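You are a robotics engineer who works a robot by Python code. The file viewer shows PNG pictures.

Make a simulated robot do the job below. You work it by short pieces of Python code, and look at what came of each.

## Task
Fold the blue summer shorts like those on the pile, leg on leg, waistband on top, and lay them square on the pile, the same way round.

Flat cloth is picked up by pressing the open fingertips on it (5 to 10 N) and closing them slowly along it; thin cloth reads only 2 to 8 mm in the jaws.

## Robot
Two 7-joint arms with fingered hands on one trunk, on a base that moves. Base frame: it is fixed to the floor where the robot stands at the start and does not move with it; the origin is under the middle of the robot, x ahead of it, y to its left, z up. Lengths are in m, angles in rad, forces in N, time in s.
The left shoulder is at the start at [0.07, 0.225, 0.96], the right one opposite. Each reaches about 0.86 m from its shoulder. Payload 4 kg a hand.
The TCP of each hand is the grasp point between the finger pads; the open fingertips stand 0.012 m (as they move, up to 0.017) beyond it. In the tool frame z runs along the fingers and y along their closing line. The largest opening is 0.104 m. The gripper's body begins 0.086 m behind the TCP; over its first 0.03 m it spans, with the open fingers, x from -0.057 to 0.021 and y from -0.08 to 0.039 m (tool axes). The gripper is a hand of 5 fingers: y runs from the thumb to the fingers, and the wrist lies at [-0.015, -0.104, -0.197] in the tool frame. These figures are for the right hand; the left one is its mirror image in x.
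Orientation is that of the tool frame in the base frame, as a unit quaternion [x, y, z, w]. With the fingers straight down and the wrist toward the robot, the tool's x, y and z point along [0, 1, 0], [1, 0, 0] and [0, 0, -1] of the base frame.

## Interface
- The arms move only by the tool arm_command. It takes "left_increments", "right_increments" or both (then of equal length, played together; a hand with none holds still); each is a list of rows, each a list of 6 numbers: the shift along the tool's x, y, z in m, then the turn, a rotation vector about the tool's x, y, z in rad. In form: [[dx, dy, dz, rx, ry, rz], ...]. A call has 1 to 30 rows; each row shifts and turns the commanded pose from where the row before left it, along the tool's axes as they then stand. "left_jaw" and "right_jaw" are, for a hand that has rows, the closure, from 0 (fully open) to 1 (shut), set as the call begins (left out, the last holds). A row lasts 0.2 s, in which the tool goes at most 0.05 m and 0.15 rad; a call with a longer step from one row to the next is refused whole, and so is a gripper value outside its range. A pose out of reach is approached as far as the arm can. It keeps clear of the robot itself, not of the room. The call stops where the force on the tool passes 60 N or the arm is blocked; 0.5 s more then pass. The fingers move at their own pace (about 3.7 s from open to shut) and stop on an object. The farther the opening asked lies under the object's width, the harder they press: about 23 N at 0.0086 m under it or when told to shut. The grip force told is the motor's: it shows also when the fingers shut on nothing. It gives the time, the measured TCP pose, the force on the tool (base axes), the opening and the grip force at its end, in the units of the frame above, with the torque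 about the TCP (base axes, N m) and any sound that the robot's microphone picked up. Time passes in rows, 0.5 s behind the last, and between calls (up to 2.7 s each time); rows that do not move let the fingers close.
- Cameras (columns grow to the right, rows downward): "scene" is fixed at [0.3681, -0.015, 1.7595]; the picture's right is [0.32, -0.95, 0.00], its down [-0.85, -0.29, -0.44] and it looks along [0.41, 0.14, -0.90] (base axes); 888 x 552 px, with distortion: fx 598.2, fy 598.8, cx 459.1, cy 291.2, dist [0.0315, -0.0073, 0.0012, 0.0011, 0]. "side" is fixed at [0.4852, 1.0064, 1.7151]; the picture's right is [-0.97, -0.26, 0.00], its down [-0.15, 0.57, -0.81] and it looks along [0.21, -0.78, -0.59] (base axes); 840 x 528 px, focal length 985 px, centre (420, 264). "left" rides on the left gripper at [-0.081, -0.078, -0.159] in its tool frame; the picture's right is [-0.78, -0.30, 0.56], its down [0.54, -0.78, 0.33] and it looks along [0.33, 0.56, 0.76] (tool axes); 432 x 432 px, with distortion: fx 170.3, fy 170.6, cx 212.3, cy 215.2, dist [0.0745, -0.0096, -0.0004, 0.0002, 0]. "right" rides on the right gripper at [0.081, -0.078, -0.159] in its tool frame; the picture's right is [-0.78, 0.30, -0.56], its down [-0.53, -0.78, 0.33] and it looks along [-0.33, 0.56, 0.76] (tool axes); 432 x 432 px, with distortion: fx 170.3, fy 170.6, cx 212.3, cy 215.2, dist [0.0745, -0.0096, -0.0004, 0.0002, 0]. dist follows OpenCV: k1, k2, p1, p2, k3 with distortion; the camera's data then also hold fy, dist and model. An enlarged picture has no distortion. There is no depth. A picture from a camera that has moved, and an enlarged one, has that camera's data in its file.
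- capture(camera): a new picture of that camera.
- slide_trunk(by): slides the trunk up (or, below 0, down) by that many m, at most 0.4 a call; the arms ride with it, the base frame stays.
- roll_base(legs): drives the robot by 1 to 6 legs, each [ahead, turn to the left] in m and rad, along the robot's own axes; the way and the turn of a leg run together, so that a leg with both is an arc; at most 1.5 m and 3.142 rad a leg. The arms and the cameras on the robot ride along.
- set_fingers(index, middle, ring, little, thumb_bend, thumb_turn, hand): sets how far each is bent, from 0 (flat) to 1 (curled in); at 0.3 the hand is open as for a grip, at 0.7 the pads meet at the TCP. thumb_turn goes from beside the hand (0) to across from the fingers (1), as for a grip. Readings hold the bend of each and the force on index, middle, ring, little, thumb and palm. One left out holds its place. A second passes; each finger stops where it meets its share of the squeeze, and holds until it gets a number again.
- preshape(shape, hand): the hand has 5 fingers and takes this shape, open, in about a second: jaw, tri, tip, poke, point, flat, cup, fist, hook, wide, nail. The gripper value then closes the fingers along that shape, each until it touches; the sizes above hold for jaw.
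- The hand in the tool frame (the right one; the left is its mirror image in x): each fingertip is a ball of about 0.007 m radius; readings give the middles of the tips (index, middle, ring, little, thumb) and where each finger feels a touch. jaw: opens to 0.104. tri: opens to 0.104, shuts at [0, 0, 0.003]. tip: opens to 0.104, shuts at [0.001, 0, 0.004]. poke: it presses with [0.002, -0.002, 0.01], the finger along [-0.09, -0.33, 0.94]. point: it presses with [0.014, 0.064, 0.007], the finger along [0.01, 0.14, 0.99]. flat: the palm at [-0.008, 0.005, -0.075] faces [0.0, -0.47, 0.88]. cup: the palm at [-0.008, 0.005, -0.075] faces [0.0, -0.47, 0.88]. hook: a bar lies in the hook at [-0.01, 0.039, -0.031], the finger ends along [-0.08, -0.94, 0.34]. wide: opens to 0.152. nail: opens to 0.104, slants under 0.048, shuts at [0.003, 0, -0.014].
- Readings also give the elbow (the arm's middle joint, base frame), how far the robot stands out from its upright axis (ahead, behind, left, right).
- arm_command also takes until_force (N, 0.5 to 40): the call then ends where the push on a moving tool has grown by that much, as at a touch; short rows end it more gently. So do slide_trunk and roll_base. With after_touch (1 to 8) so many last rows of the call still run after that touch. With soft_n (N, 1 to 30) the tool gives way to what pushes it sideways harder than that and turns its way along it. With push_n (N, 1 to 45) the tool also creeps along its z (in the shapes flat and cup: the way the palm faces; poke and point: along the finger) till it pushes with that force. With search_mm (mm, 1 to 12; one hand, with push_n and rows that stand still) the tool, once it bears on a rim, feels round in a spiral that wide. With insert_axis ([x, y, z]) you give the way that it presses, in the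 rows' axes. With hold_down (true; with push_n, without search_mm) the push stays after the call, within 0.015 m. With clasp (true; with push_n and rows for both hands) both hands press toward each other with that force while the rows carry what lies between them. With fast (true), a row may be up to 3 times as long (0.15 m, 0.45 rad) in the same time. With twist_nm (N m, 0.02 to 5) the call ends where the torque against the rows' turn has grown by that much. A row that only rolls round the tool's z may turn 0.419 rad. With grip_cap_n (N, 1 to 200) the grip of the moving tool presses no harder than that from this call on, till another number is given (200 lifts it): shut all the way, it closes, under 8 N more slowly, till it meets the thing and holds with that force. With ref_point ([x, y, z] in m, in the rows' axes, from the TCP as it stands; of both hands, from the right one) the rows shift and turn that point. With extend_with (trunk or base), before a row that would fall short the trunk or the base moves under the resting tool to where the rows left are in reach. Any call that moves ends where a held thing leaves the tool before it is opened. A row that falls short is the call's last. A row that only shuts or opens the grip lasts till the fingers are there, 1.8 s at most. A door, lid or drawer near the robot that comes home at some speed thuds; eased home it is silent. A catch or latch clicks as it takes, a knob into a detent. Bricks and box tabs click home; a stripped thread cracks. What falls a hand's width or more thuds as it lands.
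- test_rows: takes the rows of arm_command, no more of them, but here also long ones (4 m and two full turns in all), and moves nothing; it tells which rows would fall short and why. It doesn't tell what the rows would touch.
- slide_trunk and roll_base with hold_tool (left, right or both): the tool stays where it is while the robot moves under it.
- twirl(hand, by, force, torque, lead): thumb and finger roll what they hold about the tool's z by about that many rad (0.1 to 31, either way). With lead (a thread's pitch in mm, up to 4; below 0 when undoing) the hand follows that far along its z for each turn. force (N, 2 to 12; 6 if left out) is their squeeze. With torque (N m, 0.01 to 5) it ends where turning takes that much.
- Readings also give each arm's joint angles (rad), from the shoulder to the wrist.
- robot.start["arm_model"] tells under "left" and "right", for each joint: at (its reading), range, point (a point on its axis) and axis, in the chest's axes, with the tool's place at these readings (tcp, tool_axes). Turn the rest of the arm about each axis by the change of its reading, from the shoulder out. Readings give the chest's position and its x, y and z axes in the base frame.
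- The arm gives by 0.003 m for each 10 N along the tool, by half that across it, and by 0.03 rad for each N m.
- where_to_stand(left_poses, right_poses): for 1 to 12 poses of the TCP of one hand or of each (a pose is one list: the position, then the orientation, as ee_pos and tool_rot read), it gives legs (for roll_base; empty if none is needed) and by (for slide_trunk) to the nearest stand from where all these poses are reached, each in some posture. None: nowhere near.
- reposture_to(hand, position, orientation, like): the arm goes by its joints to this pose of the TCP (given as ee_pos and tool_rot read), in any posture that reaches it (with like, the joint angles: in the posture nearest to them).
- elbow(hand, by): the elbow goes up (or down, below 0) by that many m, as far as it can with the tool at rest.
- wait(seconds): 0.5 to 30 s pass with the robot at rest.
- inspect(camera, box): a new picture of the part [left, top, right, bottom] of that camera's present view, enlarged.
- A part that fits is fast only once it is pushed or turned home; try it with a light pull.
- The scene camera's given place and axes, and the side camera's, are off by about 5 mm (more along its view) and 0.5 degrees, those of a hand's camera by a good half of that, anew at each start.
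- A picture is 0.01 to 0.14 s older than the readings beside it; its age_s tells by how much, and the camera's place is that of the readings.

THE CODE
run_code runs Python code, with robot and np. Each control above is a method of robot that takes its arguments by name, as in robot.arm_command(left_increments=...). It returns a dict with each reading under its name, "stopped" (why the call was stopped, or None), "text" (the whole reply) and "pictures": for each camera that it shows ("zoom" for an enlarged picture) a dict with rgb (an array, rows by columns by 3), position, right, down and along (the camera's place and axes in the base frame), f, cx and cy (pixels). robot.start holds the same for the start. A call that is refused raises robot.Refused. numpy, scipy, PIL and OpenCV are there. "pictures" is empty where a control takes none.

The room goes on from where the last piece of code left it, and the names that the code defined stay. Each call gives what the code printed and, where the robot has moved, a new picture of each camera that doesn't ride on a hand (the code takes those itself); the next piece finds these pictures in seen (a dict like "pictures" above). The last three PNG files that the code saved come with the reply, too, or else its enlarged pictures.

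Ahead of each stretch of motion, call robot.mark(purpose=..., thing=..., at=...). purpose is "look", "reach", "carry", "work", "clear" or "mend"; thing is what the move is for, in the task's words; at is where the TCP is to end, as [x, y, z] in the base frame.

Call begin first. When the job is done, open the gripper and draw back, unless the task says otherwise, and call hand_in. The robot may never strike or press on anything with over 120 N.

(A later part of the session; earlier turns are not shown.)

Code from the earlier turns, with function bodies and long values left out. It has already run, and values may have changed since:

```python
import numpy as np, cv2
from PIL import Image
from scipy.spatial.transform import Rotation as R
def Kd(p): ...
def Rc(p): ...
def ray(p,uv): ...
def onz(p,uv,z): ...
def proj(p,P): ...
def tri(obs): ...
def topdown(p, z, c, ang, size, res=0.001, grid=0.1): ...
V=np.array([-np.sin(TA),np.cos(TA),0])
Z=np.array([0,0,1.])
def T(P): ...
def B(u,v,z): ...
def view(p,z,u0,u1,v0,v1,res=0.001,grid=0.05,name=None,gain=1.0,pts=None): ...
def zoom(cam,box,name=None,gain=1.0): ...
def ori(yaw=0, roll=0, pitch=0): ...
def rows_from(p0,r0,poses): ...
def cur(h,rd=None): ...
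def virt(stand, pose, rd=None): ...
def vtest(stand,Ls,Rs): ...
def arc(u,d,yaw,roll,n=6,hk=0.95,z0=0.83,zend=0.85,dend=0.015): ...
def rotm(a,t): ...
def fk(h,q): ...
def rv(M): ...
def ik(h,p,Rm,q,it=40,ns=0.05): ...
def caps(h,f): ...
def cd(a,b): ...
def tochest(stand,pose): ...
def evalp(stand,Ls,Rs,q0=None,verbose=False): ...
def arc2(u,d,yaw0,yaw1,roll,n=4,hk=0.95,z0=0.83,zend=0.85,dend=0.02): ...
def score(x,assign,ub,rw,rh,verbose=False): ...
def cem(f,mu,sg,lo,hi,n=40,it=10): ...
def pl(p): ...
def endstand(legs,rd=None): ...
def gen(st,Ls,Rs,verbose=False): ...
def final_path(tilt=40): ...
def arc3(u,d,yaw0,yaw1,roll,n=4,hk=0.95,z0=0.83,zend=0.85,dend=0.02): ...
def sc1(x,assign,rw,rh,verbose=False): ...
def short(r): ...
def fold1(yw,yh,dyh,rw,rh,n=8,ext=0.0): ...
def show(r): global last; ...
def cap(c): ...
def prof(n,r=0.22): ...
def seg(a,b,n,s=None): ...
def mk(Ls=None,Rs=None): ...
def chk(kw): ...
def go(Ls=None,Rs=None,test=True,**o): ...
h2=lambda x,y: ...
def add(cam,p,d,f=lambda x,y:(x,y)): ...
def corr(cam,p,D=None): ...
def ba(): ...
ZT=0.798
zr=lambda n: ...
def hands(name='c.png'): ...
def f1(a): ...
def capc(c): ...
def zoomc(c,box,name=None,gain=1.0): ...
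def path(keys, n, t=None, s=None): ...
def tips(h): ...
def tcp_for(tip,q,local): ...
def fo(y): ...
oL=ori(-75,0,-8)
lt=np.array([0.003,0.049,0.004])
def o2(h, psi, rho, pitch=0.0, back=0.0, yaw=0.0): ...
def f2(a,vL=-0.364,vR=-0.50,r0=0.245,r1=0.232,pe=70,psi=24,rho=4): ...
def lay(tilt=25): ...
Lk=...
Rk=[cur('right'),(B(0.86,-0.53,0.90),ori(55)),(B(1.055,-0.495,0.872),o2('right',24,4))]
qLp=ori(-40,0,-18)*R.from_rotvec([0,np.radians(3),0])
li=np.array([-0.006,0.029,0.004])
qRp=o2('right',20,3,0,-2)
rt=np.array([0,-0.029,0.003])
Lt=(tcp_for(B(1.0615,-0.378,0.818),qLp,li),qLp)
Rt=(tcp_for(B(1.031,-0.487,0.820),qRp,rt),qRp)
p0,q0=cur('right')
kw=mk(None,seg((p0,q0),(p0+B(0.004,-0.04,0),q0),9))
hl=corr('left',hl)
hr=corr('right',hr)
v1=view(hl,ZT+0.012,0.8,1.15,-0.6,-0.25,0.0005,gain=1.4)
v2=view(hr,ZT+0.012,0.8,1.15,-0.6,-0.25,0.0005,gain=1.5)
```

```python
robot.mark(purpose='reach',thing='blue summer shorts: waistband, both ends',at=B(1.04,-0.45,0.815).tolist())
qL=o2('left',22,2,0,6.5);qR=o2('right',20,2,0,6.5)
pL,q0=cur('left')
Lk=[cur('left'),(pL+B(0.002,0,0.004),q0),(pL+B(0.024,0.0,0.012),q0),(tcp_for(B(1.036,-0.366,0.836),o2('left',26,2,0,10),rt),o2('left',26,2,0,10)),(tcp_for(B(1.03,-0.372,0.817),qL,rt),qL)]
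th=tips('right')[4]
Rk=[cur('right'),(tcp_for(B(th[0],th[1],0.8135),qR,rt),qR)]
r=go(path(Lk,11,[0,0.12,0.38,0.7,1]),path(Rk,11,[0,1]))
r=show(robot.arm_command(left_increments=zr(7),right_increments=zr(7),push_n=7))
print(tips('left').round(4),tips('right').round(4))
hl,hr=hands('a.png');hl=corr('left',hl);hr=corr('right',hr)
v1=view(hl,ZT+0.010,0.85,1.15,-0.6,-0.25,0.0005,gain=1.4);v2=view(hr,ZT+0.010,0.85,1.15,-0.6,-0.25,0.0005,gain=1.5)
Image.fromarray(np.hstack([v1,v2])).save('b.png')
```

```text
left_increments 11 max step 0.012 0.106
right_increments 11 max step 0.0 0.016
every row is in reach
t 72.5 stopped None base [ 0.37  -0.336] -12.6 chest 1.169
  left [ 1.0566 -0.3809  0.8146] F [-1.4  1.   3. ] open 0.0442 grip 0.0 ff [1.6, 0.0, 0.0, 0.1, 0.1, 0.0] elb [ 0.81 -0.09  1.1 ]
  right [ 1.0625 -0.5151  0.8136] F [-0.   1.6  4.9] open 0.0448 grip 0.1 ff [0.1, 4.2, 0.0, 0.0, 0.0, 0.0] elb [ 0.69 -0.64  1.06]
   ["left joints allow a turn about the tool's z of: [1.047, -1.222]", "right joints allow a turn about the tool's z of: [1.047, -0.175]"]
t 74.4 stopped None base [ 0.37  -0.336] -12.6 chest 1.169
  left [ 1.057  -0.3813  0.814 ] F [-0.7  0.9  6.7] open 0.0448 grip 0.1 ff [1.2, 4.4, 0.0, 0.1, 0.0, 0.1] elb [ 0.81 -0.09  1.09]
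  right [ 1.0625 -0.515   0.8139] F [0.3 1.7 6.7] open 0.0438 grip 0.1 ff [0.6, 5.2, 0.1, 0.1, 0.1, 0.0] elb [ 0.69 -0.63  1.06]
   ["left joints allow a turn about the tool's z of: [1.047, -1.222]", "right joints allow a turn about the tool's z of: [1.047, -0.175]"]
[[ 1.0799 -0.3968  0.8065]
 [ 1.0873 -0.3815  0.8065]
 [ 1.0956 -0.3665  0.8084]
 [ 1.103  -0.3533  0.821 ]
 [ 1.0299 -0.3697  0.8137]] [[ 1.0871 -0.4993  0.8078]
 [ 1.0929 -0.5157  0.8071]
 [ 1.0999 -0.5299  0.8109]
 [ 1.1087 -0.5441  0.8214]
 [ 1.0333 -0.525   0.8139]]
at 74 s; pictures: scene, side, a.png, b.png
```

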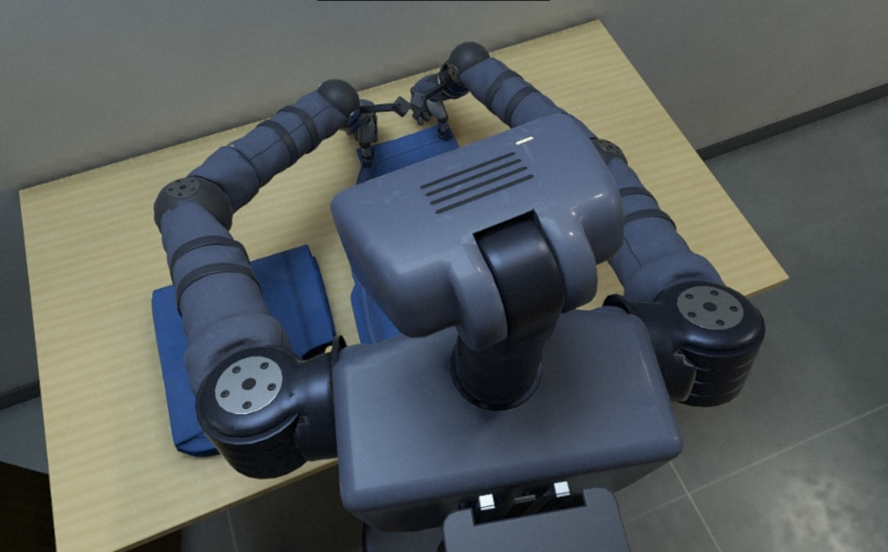

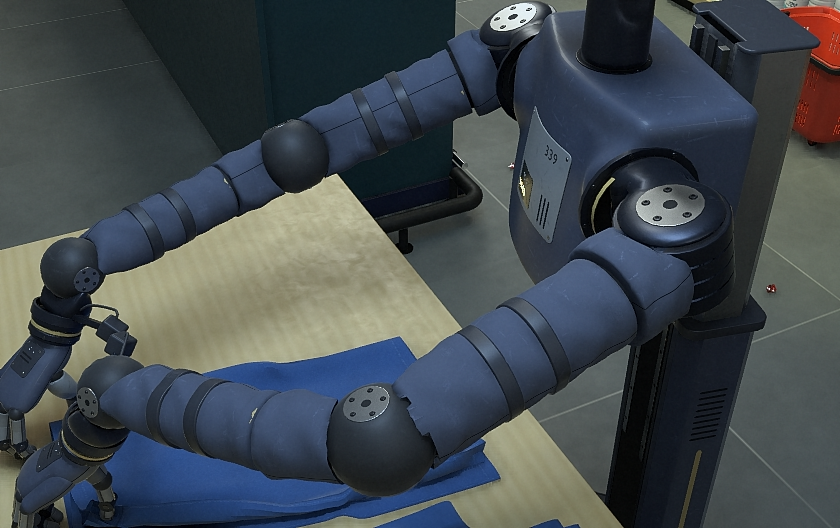

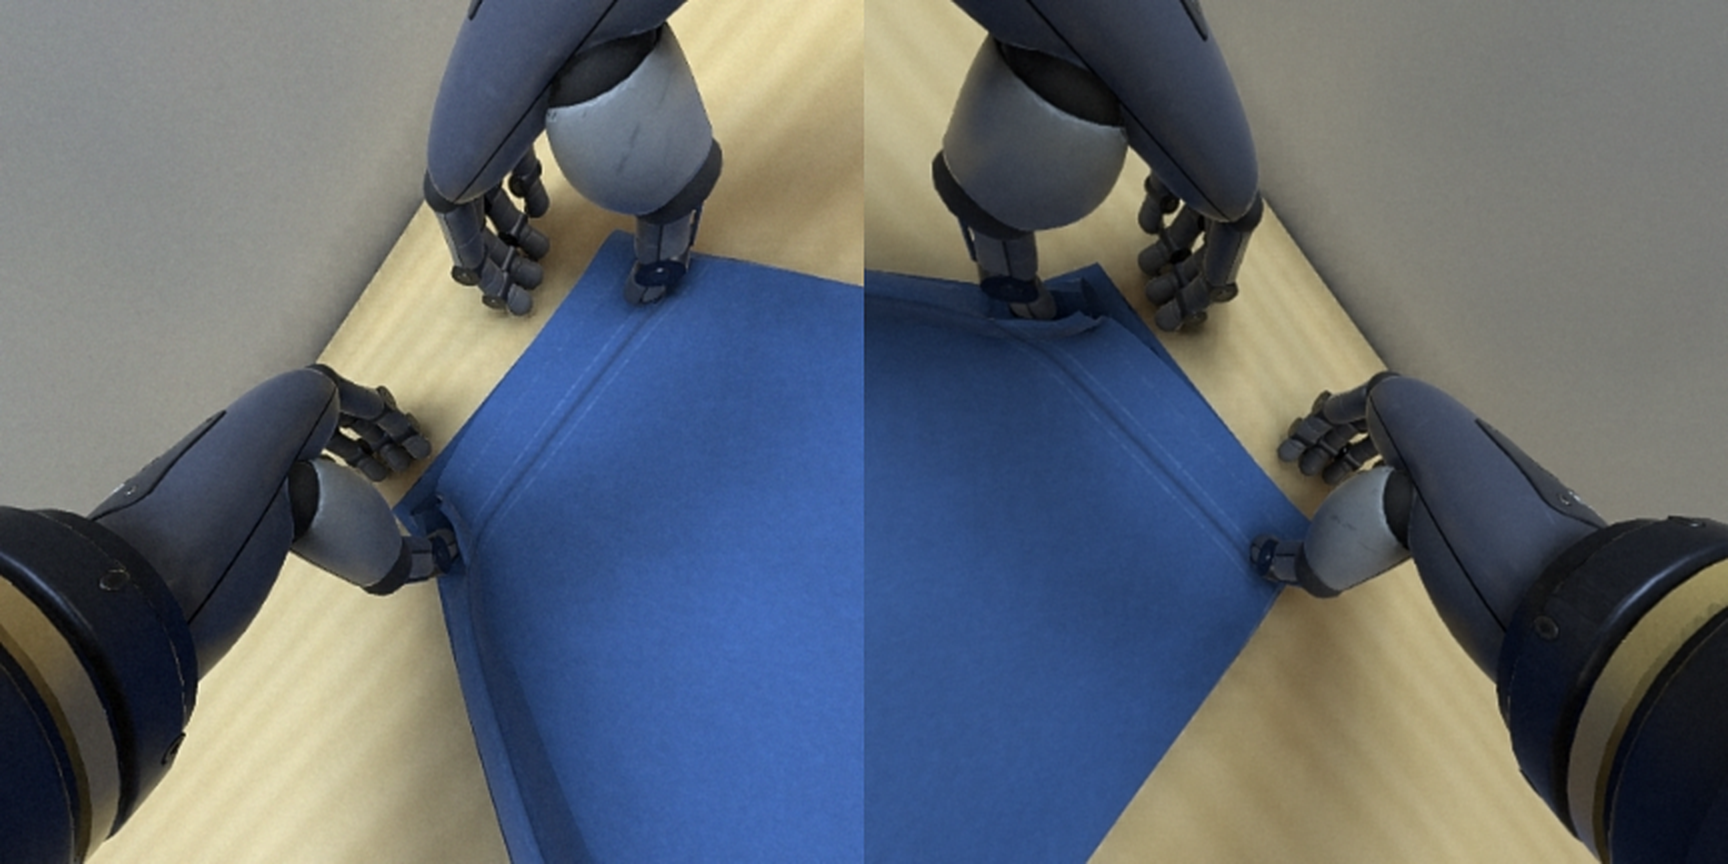

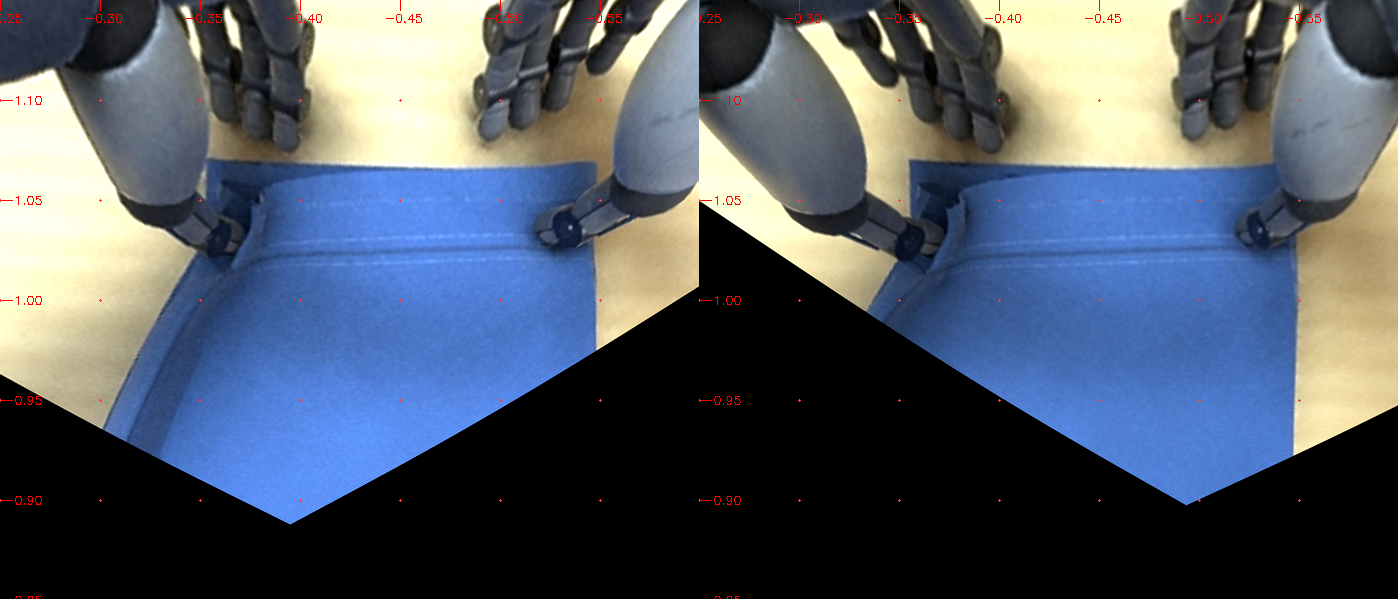

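```python
robot.mark(purpose='mend',thing='blue summer shorts: waistband corner turned in by the thumb',at=B(1.057,-0.381,0.814).tolist())
def Lp(u,v,z,rho): q=o2('left',22,rho,0,6.5);return (tcp_for(B(u,v,z),q,rt),q)
Lk=[cur('left'),Lp(1.03,-0.366,0.842,2),Lp(1.029,-0.39,0.845,9),Lp(1.028,-0.402,0.822,12),Lp(1.03,-0.385,0.817,7),Lp(1.03,-0.371,0.815,2)]
r=go(path(Lk,14),None)
r=show(robot.arm_command(left_increments=zr(4),right_increments=zr(4),push_n=7))
print(tips('left').round(4),tips('right').round(4))
hl,hr=hands('a.png');hl=corr('left',hl);hr=corr('right',hr)
v1=view(hl,ZT+0.010,0.85,1.15,-0.6,-0.25,0.0005,gain=1.6);v2=view(hr,ZT+0.010,0.85,1.15,-0.6,-0.25,0.0005,gain=1.7)
Image.fromarray(np.hstack([v1,v2])).save('b.png')
```

```text
left_increments 14 max step 0.012 0.051
every row is in reach
t 77.7 stopped None base [ 0.37  -0.336] -12.6 chest 1.1692
  left [ 1.0559 -0.3831  0.8139] F [-0.2 -2.5  3.9] open 0.0448 grip 0.0 ff [0.9, 4.1, 0.1, 0.0, 0.0, 0.0] elb [ 0.8  -0.09  1.09]
  right [ 1.0627 -0.515   0.8141] F [-0.5  1.4  7.1] open 0.0442 grip 0.2 ff [0.2, 6.5, 0.0, 0.0, 0.1, 0.0] elb [ 0.69 -0.63  1.06]
   ["left joints allow a turn about the tool's z of: [1.047, -1.222]"]
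t 79.0 stopped None base [ 0.37  -0.336] -12.6 chest 1.1692
  left [ 1.0563 -0.3831  0.8141] F [-0.5 -1.2  8.5] open 0.041 grip 0.1 ff [4.0, 5.1, 0.1, 0.1, 0.0, 0.0] elb [ 0.81 -0.09  1.09]
  right [ 1.0625 -0.5151  0.8143] F [0.4 1.5 7.3] open 0.043 grip 0.0 ff [0.1, 6.6, 0.0, 0.1, 0.0, 0.0] elb [ 0.69 -0.63  1.06]
   ["left joints allow a turn about the tool's z of: [1.047, -1.222]", "right joints allow a turn about the tool's z of: [1.047, -0.175]"]
[[ 1.0798 -0.399   0.8076]
 [ 1.086  -0.3839  0.8066]
 [ 1.0949 -0.3682  0.8086]
 [ 1.1022 -0.3548  0.821 ]
 [ 1.0292 -0.373   0.8148]] [[ 1.0872 -0.4995  0.8083]
 [ 1.0929 -0.5159  0.8075]
 [ 1.0999 -0.5301  0.8114]
 [ 1.1087 -0.5443  0.8219]
 [ 1.034  -0.5252  0.8139]]
at 79 s; pictures: scene, side, a.png, b.png
```

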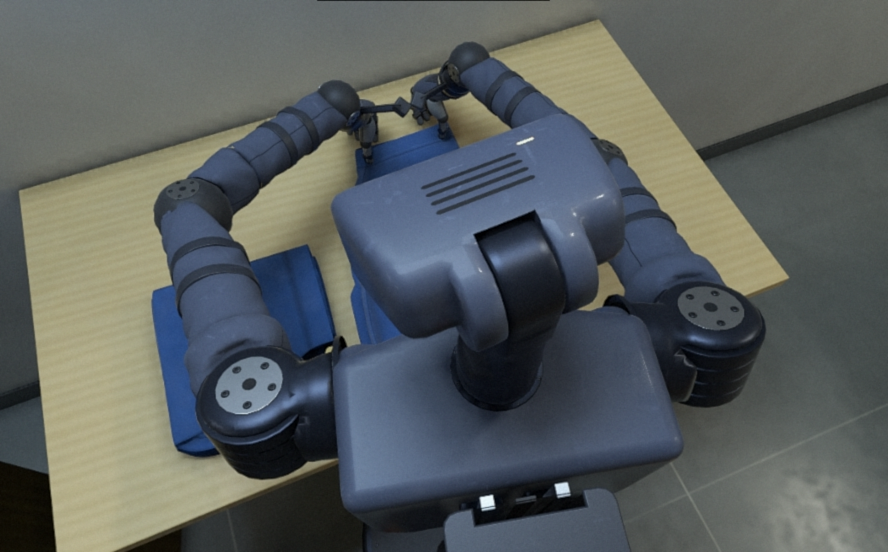

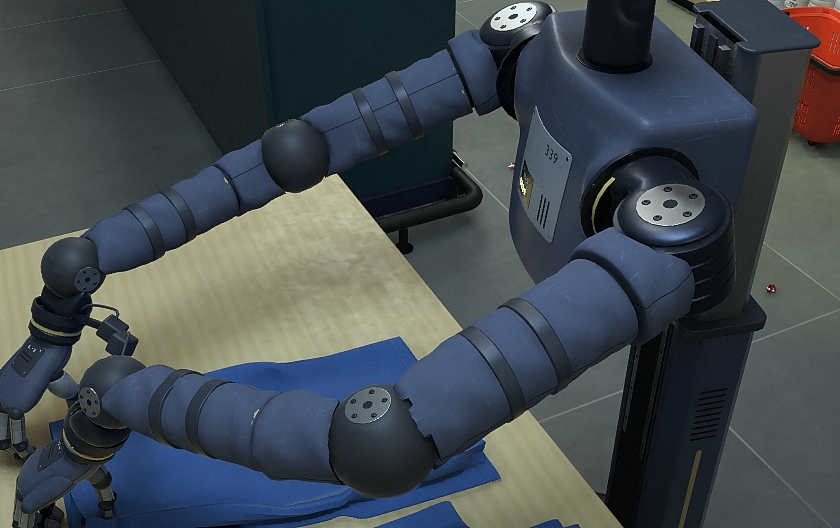

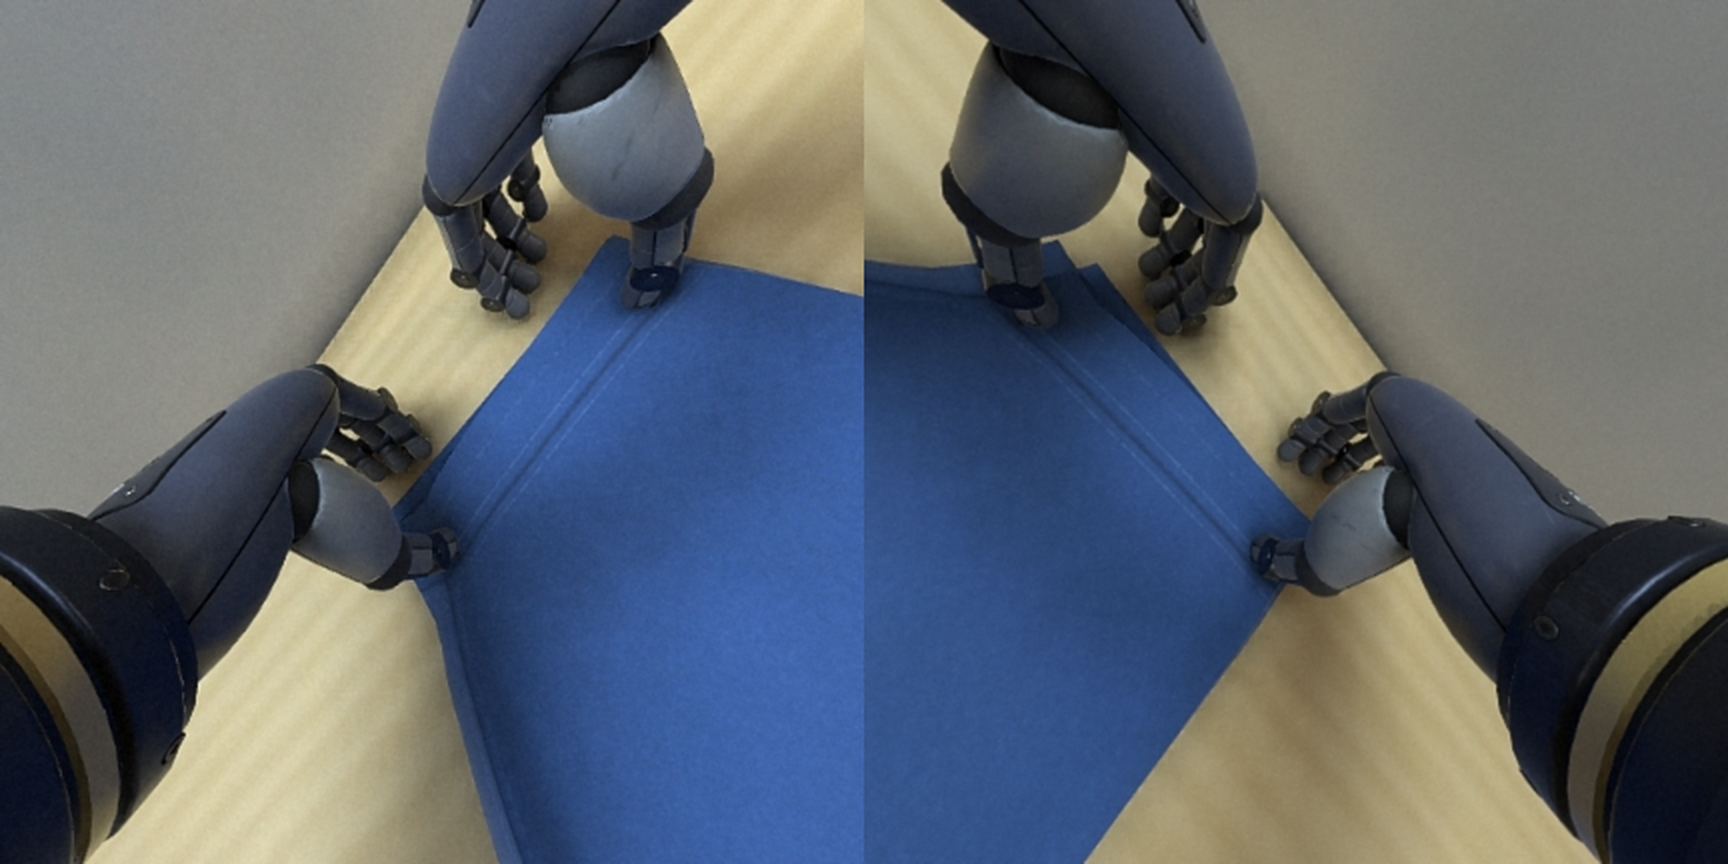

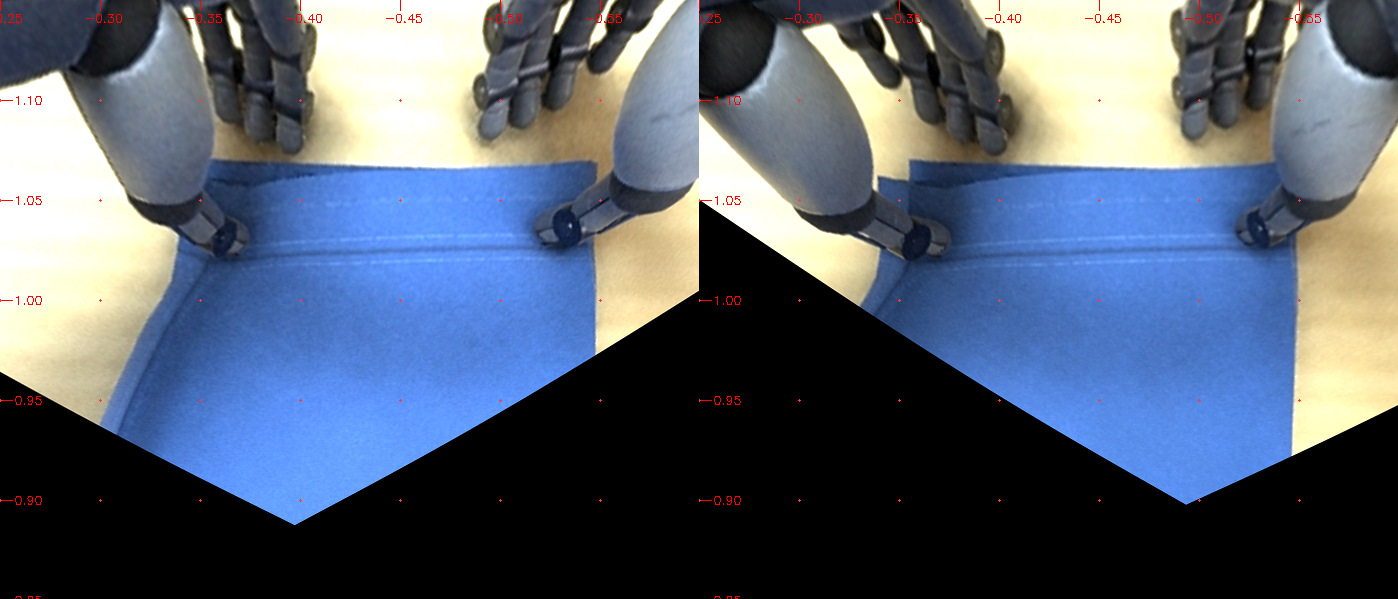

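```python
rows=[[0,-0.0027,0,0,0,0]]*7+zr(3)
r=show(robot.arm_command(left_increments=rows,right_increments=rows,push_n=7,left_jaw=1.0,right_jaw=1.0))
print(tips('left').round(4),tips('right').round(4))
a=zoomc('left',[160,190,280,310]);b=zoomc('right',[150,190,270,310]);c=zoomc('left',[210,90,350,230]);d=zoomc('right',[60,90,200,230])
Image.fromarray(np.clip(np.vstack([np.hstack([a['rgb'],b['rgb']]),np.hstack([d['rgb'],c['rgb']])])*1.8,0,255).astype(np.uint8)).resize((1296,1296),Image.LANCZOS).save('a.png')
```

```text
t 81.5 stopped None base [ 0.37  -0.336] -12.6 chest 1.1692
  left [ 1.0397 -0.3754  0.8145] F [ 1.8 -1.8  8.3] open 0.0 grip 22.9 ff [0.0, 0.1, 0.0, 0.0, 0.0, 0.1] elb [ 0.8  -0.08  1.09]
  right [ 1.0437 -0.5206  0.8159] F [-1.1  4.2  7.9] open 0.0 grip 23.1 ff [0.0, 0.0, 0.0, 0.0, 0.1, 0.0] elb [ 0.68 -0.66  1.04]
   ["left joints allow a turn about the tool's z of: [1.222, -1.396]", "right joints allow a turn about the tool's z of: [1.222, -0.349]"]
[[ 1.0416 -0.3902  0.8101]
 [ 1.0496 -0.3673  0.8082]
 [ 1.0513 -0.3501  0.8123]
 [ 1.06   -0.3362  0.826 ]
 [ 1.0304 -0.3761  0.8127]] [[ 1.0462 -0.5072  0.8104]
 [ 1.0489 -0.5308  0.8127]
 [ 1.0536 -0.5464  0.8137]
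 [ 1.0612 -0.5602  0.8259]
 [ 1.0356 -0.5212  0.8126]]
at 82 s; pictures: scene, side, a.png
```

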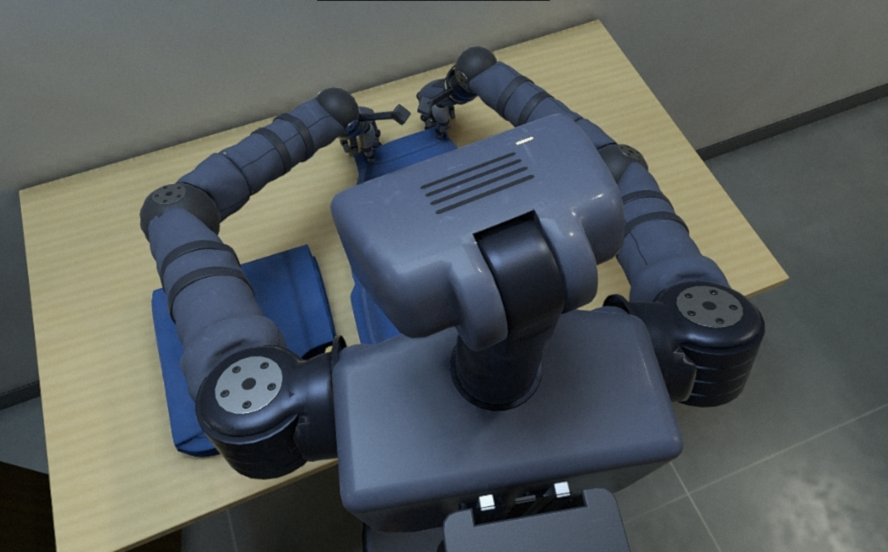

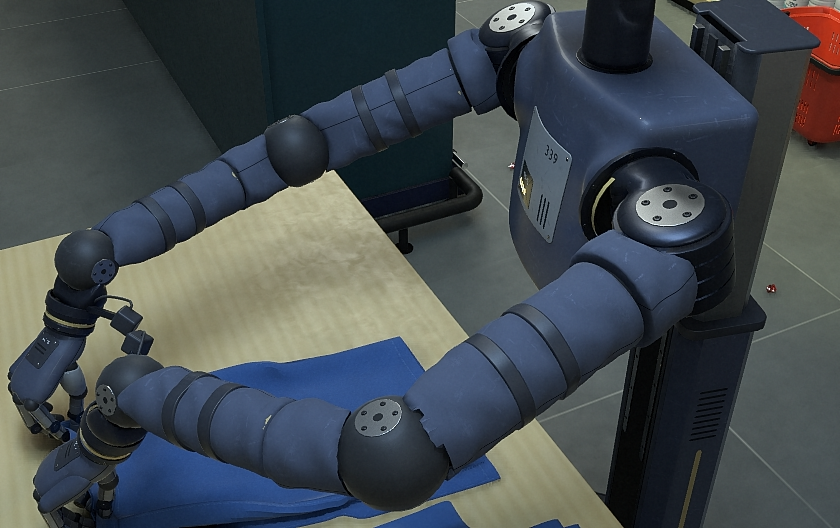

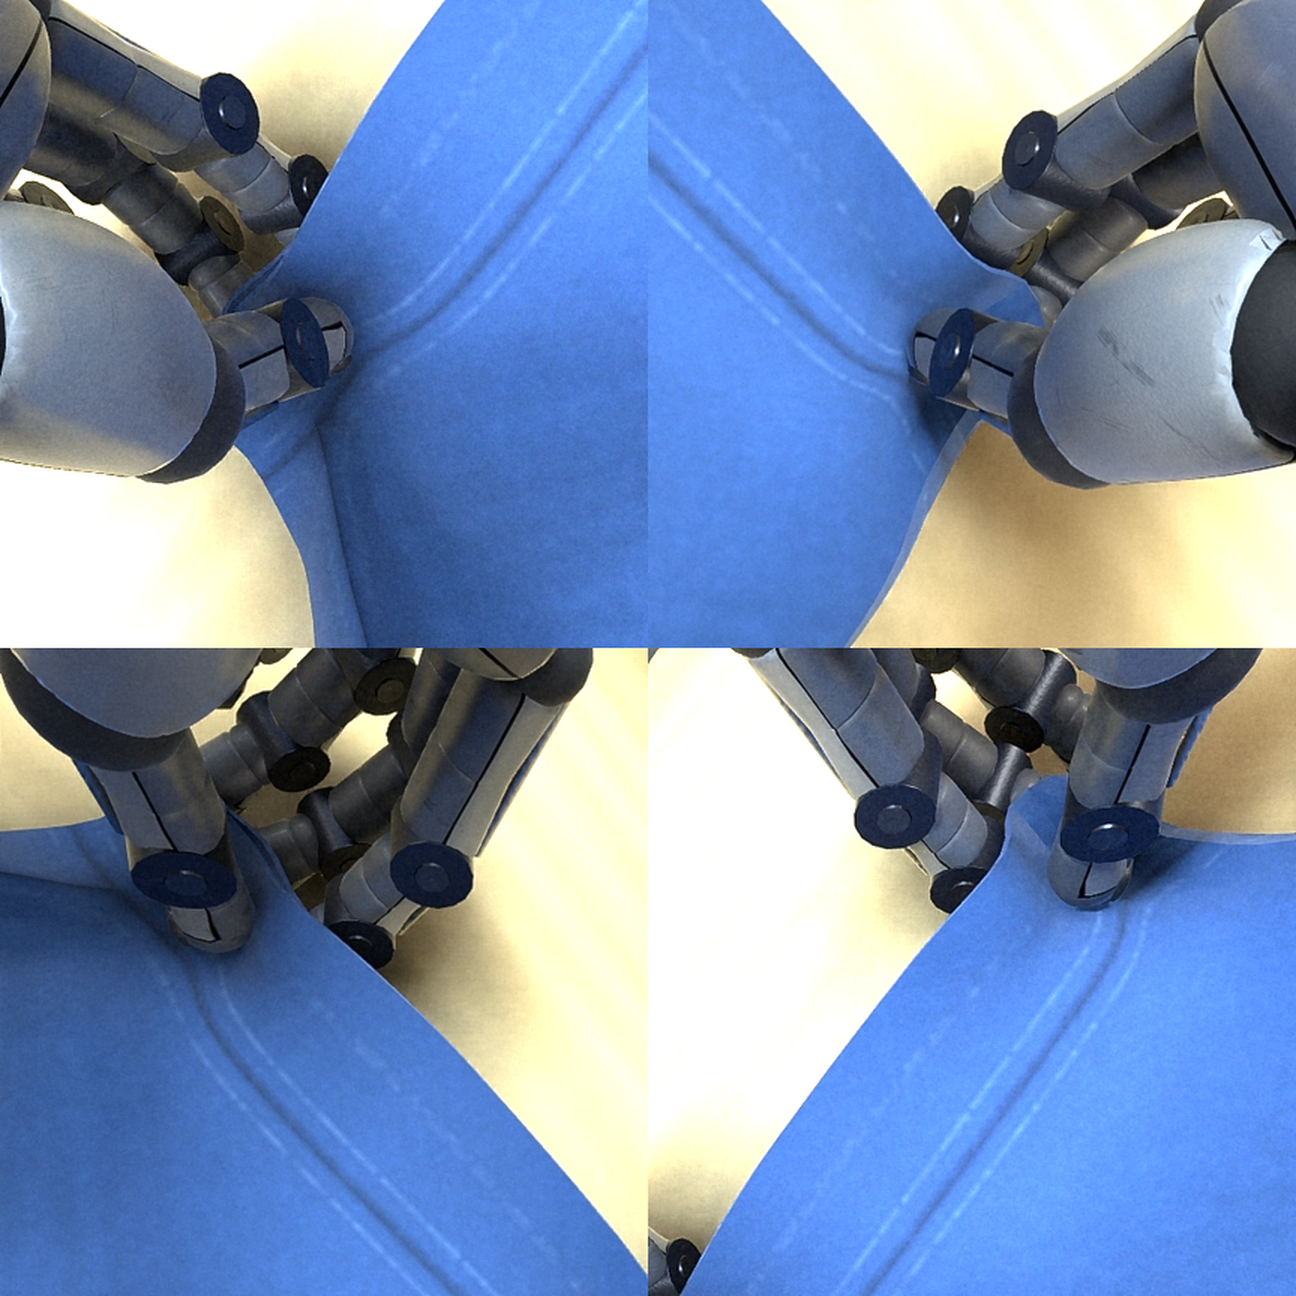

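```python
gL=cur('left');gR=cur('right');UC=0.79
def f2(a,pe=72,uend=0.548):
    s=a/180;out=[]
    for g in (gL,gR):
        p=T(g[0]);r0=p[0]-UC;rr=r0+((UC-uend)-r0)*s
        out.append((B(UC+rr*np.cos(np.radians(a)),p[1],p[2]+(0.84-p[2])*s+0.84*rr*np.sin(np.radians(a))),R.from_rotvec(-V*np.radians(pe*s))*g[1]))
    return out
robot.mark(purpose='work',thing='blue summer shorts: fold the waistband down over the legs',at=f2(180)[0][0].tolist())
A=[f2(a) for a in 28*prof(7)]
r=go([a[0] for a in A],[a[1] for a in A])
hl,hr=hands('a.png')
zs=zoomc('scene',[320,70,490,190],'b.png',1.7)
zc=zoomc('side',[0,330,320,528],'c.png',1.6)
```

```text
left_increments 7 max step 0.019 0.033
right_increments 7 max step 0.019 0.033
every row is in reach
t 83.4 stopped None base [ 0.37  -0.336] -12.6 chest 1.1681
  left [ 1.0095 -0.375   0.9104] F [ 0.4 -3.3 -1.5] open 0.0 grip 22.8 ff [0.0, 0.0, 0.0, 0.0, 0.0, 0.0] elb [ 0.8  -0.03  1.13]
  right [ 1.013  -0.5216  0.9132] F [-0.7  3.6 -2.2] open 0.0 grip 22.8 ff [0.1, 0.0, 0.0, 0.0, 0.0, 0.0] elb [ 0.65 -0.74  1.06]
   ["left joints allow a turn about the tool's z of: [2.094, -2.269]", "right joints allow a turn about the tool's z of: [2.094, -1.222]"]
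at 84 s; pictures: scene, side, a.png, b.png, c.png
```

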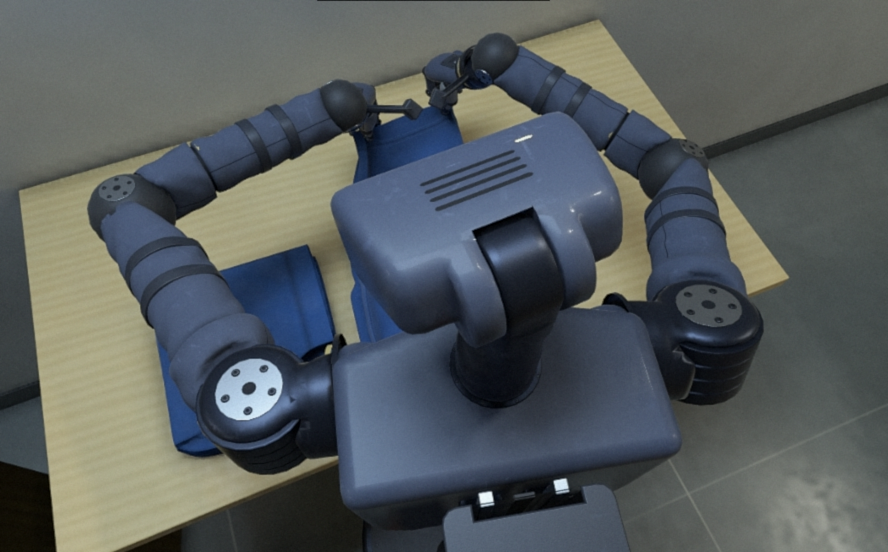

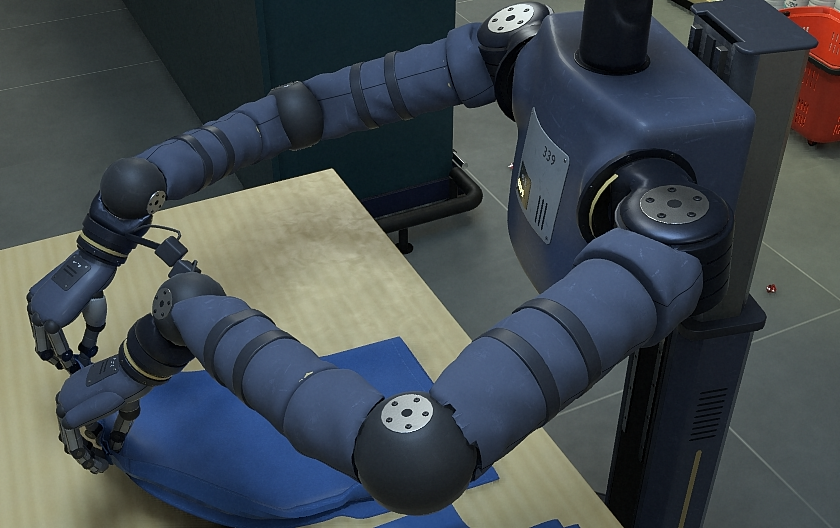

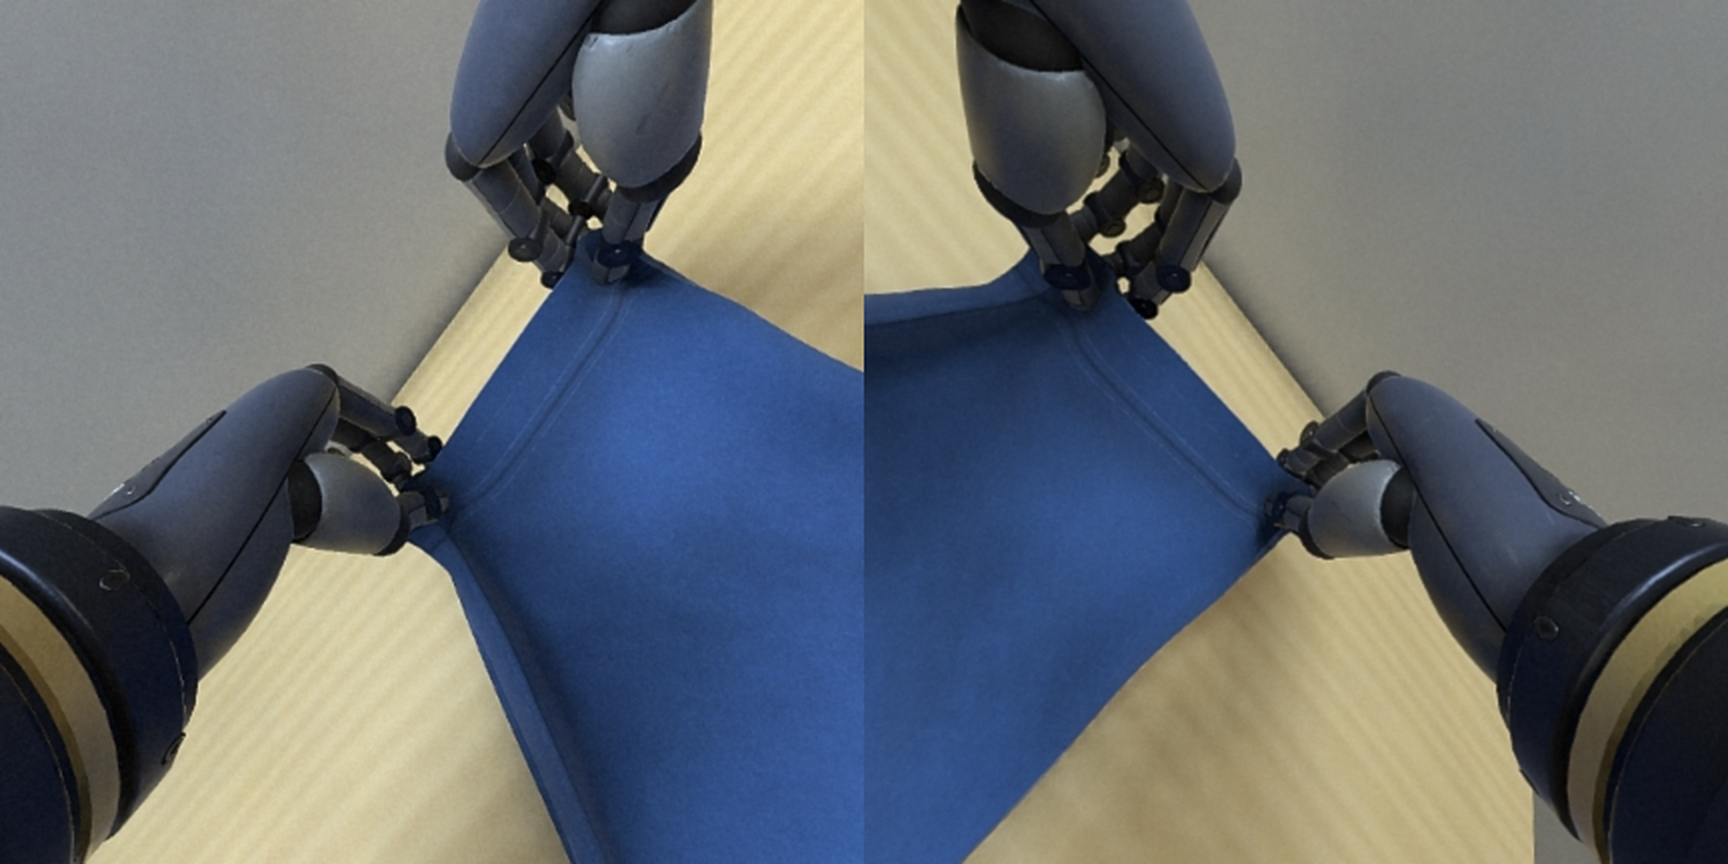

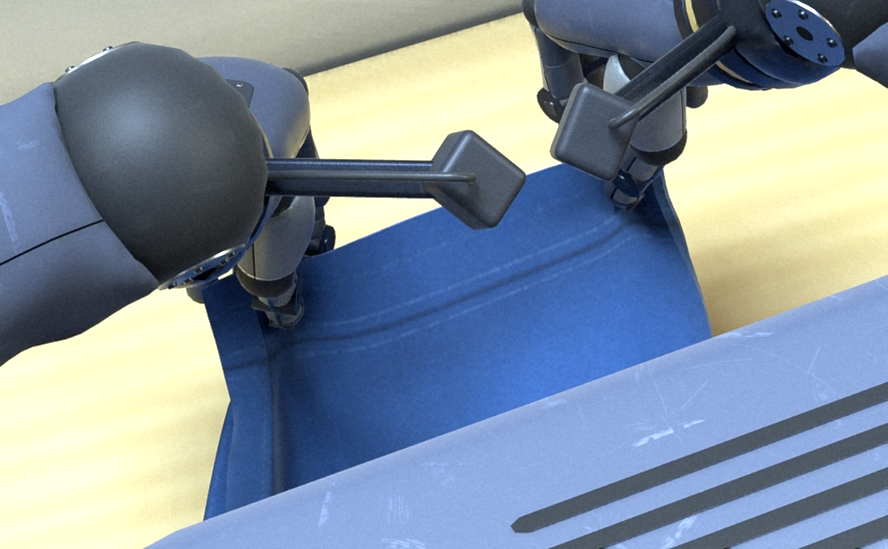

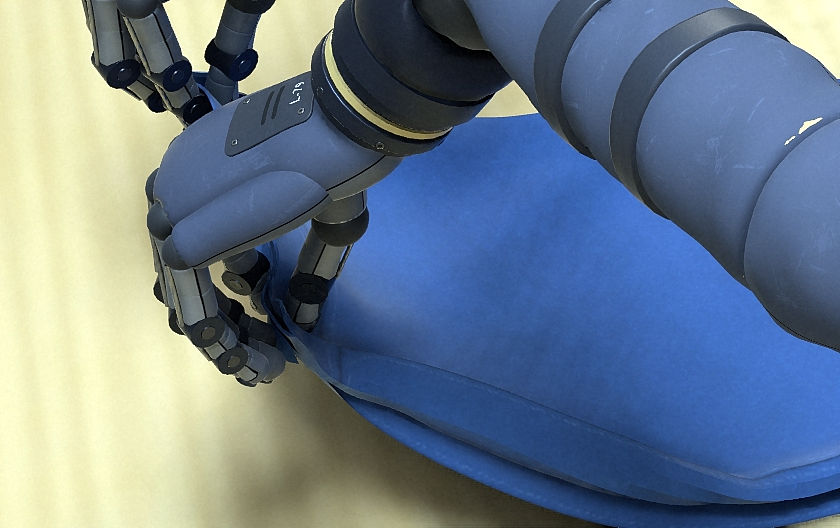

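```python
gL=(gL[0]-0.0015*V,gL[1]);gR=(gR[0]+0.0015*V,gR[1])
A=[f2(a) for a in 28+46*prof(9)]
r=go([a[0] for a in A],[a[1] for a in A])
legs=[[-0.28,0.22]]
es=endstand(legs);print(es)
A=[f2(a) for a in np.linspace(74,180,8)]
t_=short(vtest((es[0],es[1],es[2],1.169),[a[0] for a in A],[a[1] for a in A]));print(t_)
if r is not None and 'every row' in t_:
    show(robot.roll_base(legs=legs,hold_tool='both'))
hl,hr=hands('a.png')
```

```text
left_increments 9 max step 0.026 0.043
right_increments 9 max step 0.027 0.043
every row is in reach
t 85.7 stopped None base [ 0.37  -0.336] -12.6 chest 1.1689
  left [ 0.858  -0.3752  1.0248] F [-0.7 -1.4  0. ] open 0.0 grip 22.3 ff [0.0, 0.0, 0.1, 0.0, 0.0, 0.0] elb [ 0.8  -0.03  1.18]
  right [ 0.8598 -0.5199  1.0266] F [ 0.4  1.9 -1.8] open 0.0 grip 23.4 ff [0.1, 0.1, 0.0, 0.1, 0.0, 0.0] elb [ 0.56 -0.83  1.06]
   ["left joints allow a turn about the tool's z of: [4.363, -1.396]", "right joints allow a turn about the tool's z of: [0.873, -3.84]"]
(np.float64(0.093), np.float64(-0.305), np.float64(-0.0))
every row is in reach
t 92.0 stopped None base [ 0.088 -0.303] 0.4 chest 1.1685
  left [ 0.8591 -0.3722  1.0242] F [-2.  -0.4 -0.2] open 0.0 grip 22.9 ff [0.1, 0.0, 0.0, 0.0, 0.0, 0.0] elb [ 0.49 -0.09  1.17]
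  right [ 0.861  -0.5159  1.0263] F [-1.2  2.  -0.9] open 0.0 grip 23.3 ff [0.0, 0.0, 0.0, 0.0, 0.0, 0.0] elb [ 0.43 -0.71  1.09]
at 92 s; pictures: scene, side, a.png
```

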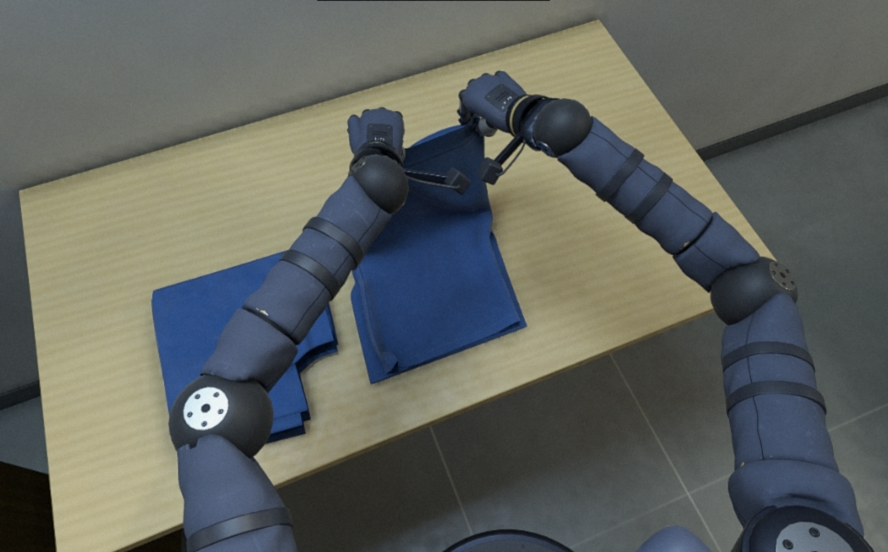

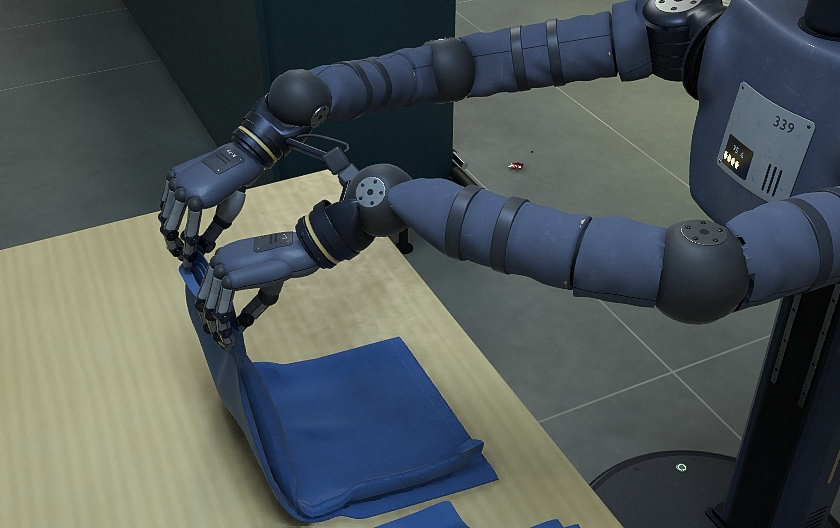

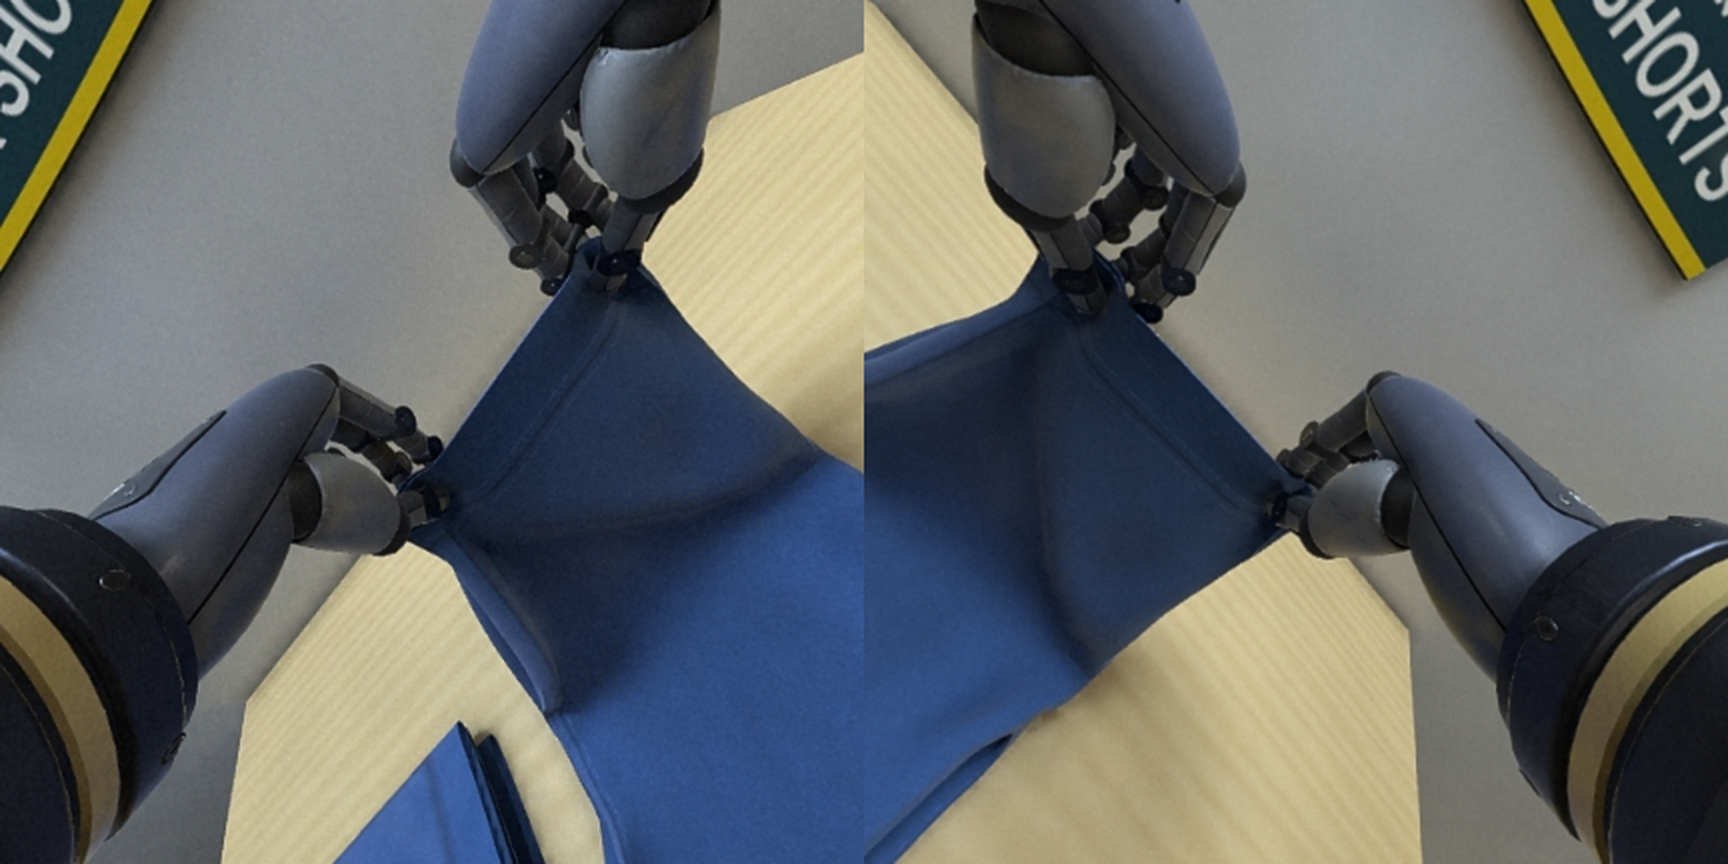

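```python
def f2b(a):
    out=f2(a,uend=0.552);k=np.clip((a-74)/60,0,1);k=k*k*(3-2*k)
    return [(p-Z*k*0.14*0.24*np.sin(np.radians(a)),q) for p,q in out]
A=[f2b(a) for a in 74+106*prof(17)]
r=go([a[0] for a in A],[a[1] for a in A])
scn=capc('scene');sdn=capc('side')
v1=view(scn,0.815,0.46,0.92,-0.62,0.12,0.0007,gain=1.5,name='a.png')
zc=zoomc('side',[230,320,560,528],'c.png',1.5)
hl,hr=hands('b.png')
```

```text
left_increments 17 max step 0.033 0.053
right_increments 17 max step 0.033 0.053
every row is in reach
t 96.1 stopped None base [ 0.088 -0.303] 0.3 chest 1.169
  left [ 0.551  -0.3771  0.8407] F [-0.4  1.   2.7] open 0.0 grip 22.8 ff [0.1, 0.1, 0.0, 0.0, 0.0, 0.0] elb [ 0.4  -0.04  0.94]
  right [ 0.551  -0.5189  0.8401] F [-0.   2.3 -0.2] open 0.0 grip 23.2 ff [0.1, 0.0, 0.1, 0.1, 0.1, 0.1] elb [ 0.15 -0.79  0.96]
   ["left joints allow a turn about the tool's z of: [2.443, -1.222]", "right joints allow a turn about the tool's z of: [2.793, -1.047]"]
at 96 s; pictures: scene, side, a.png, c.png, b.png
```

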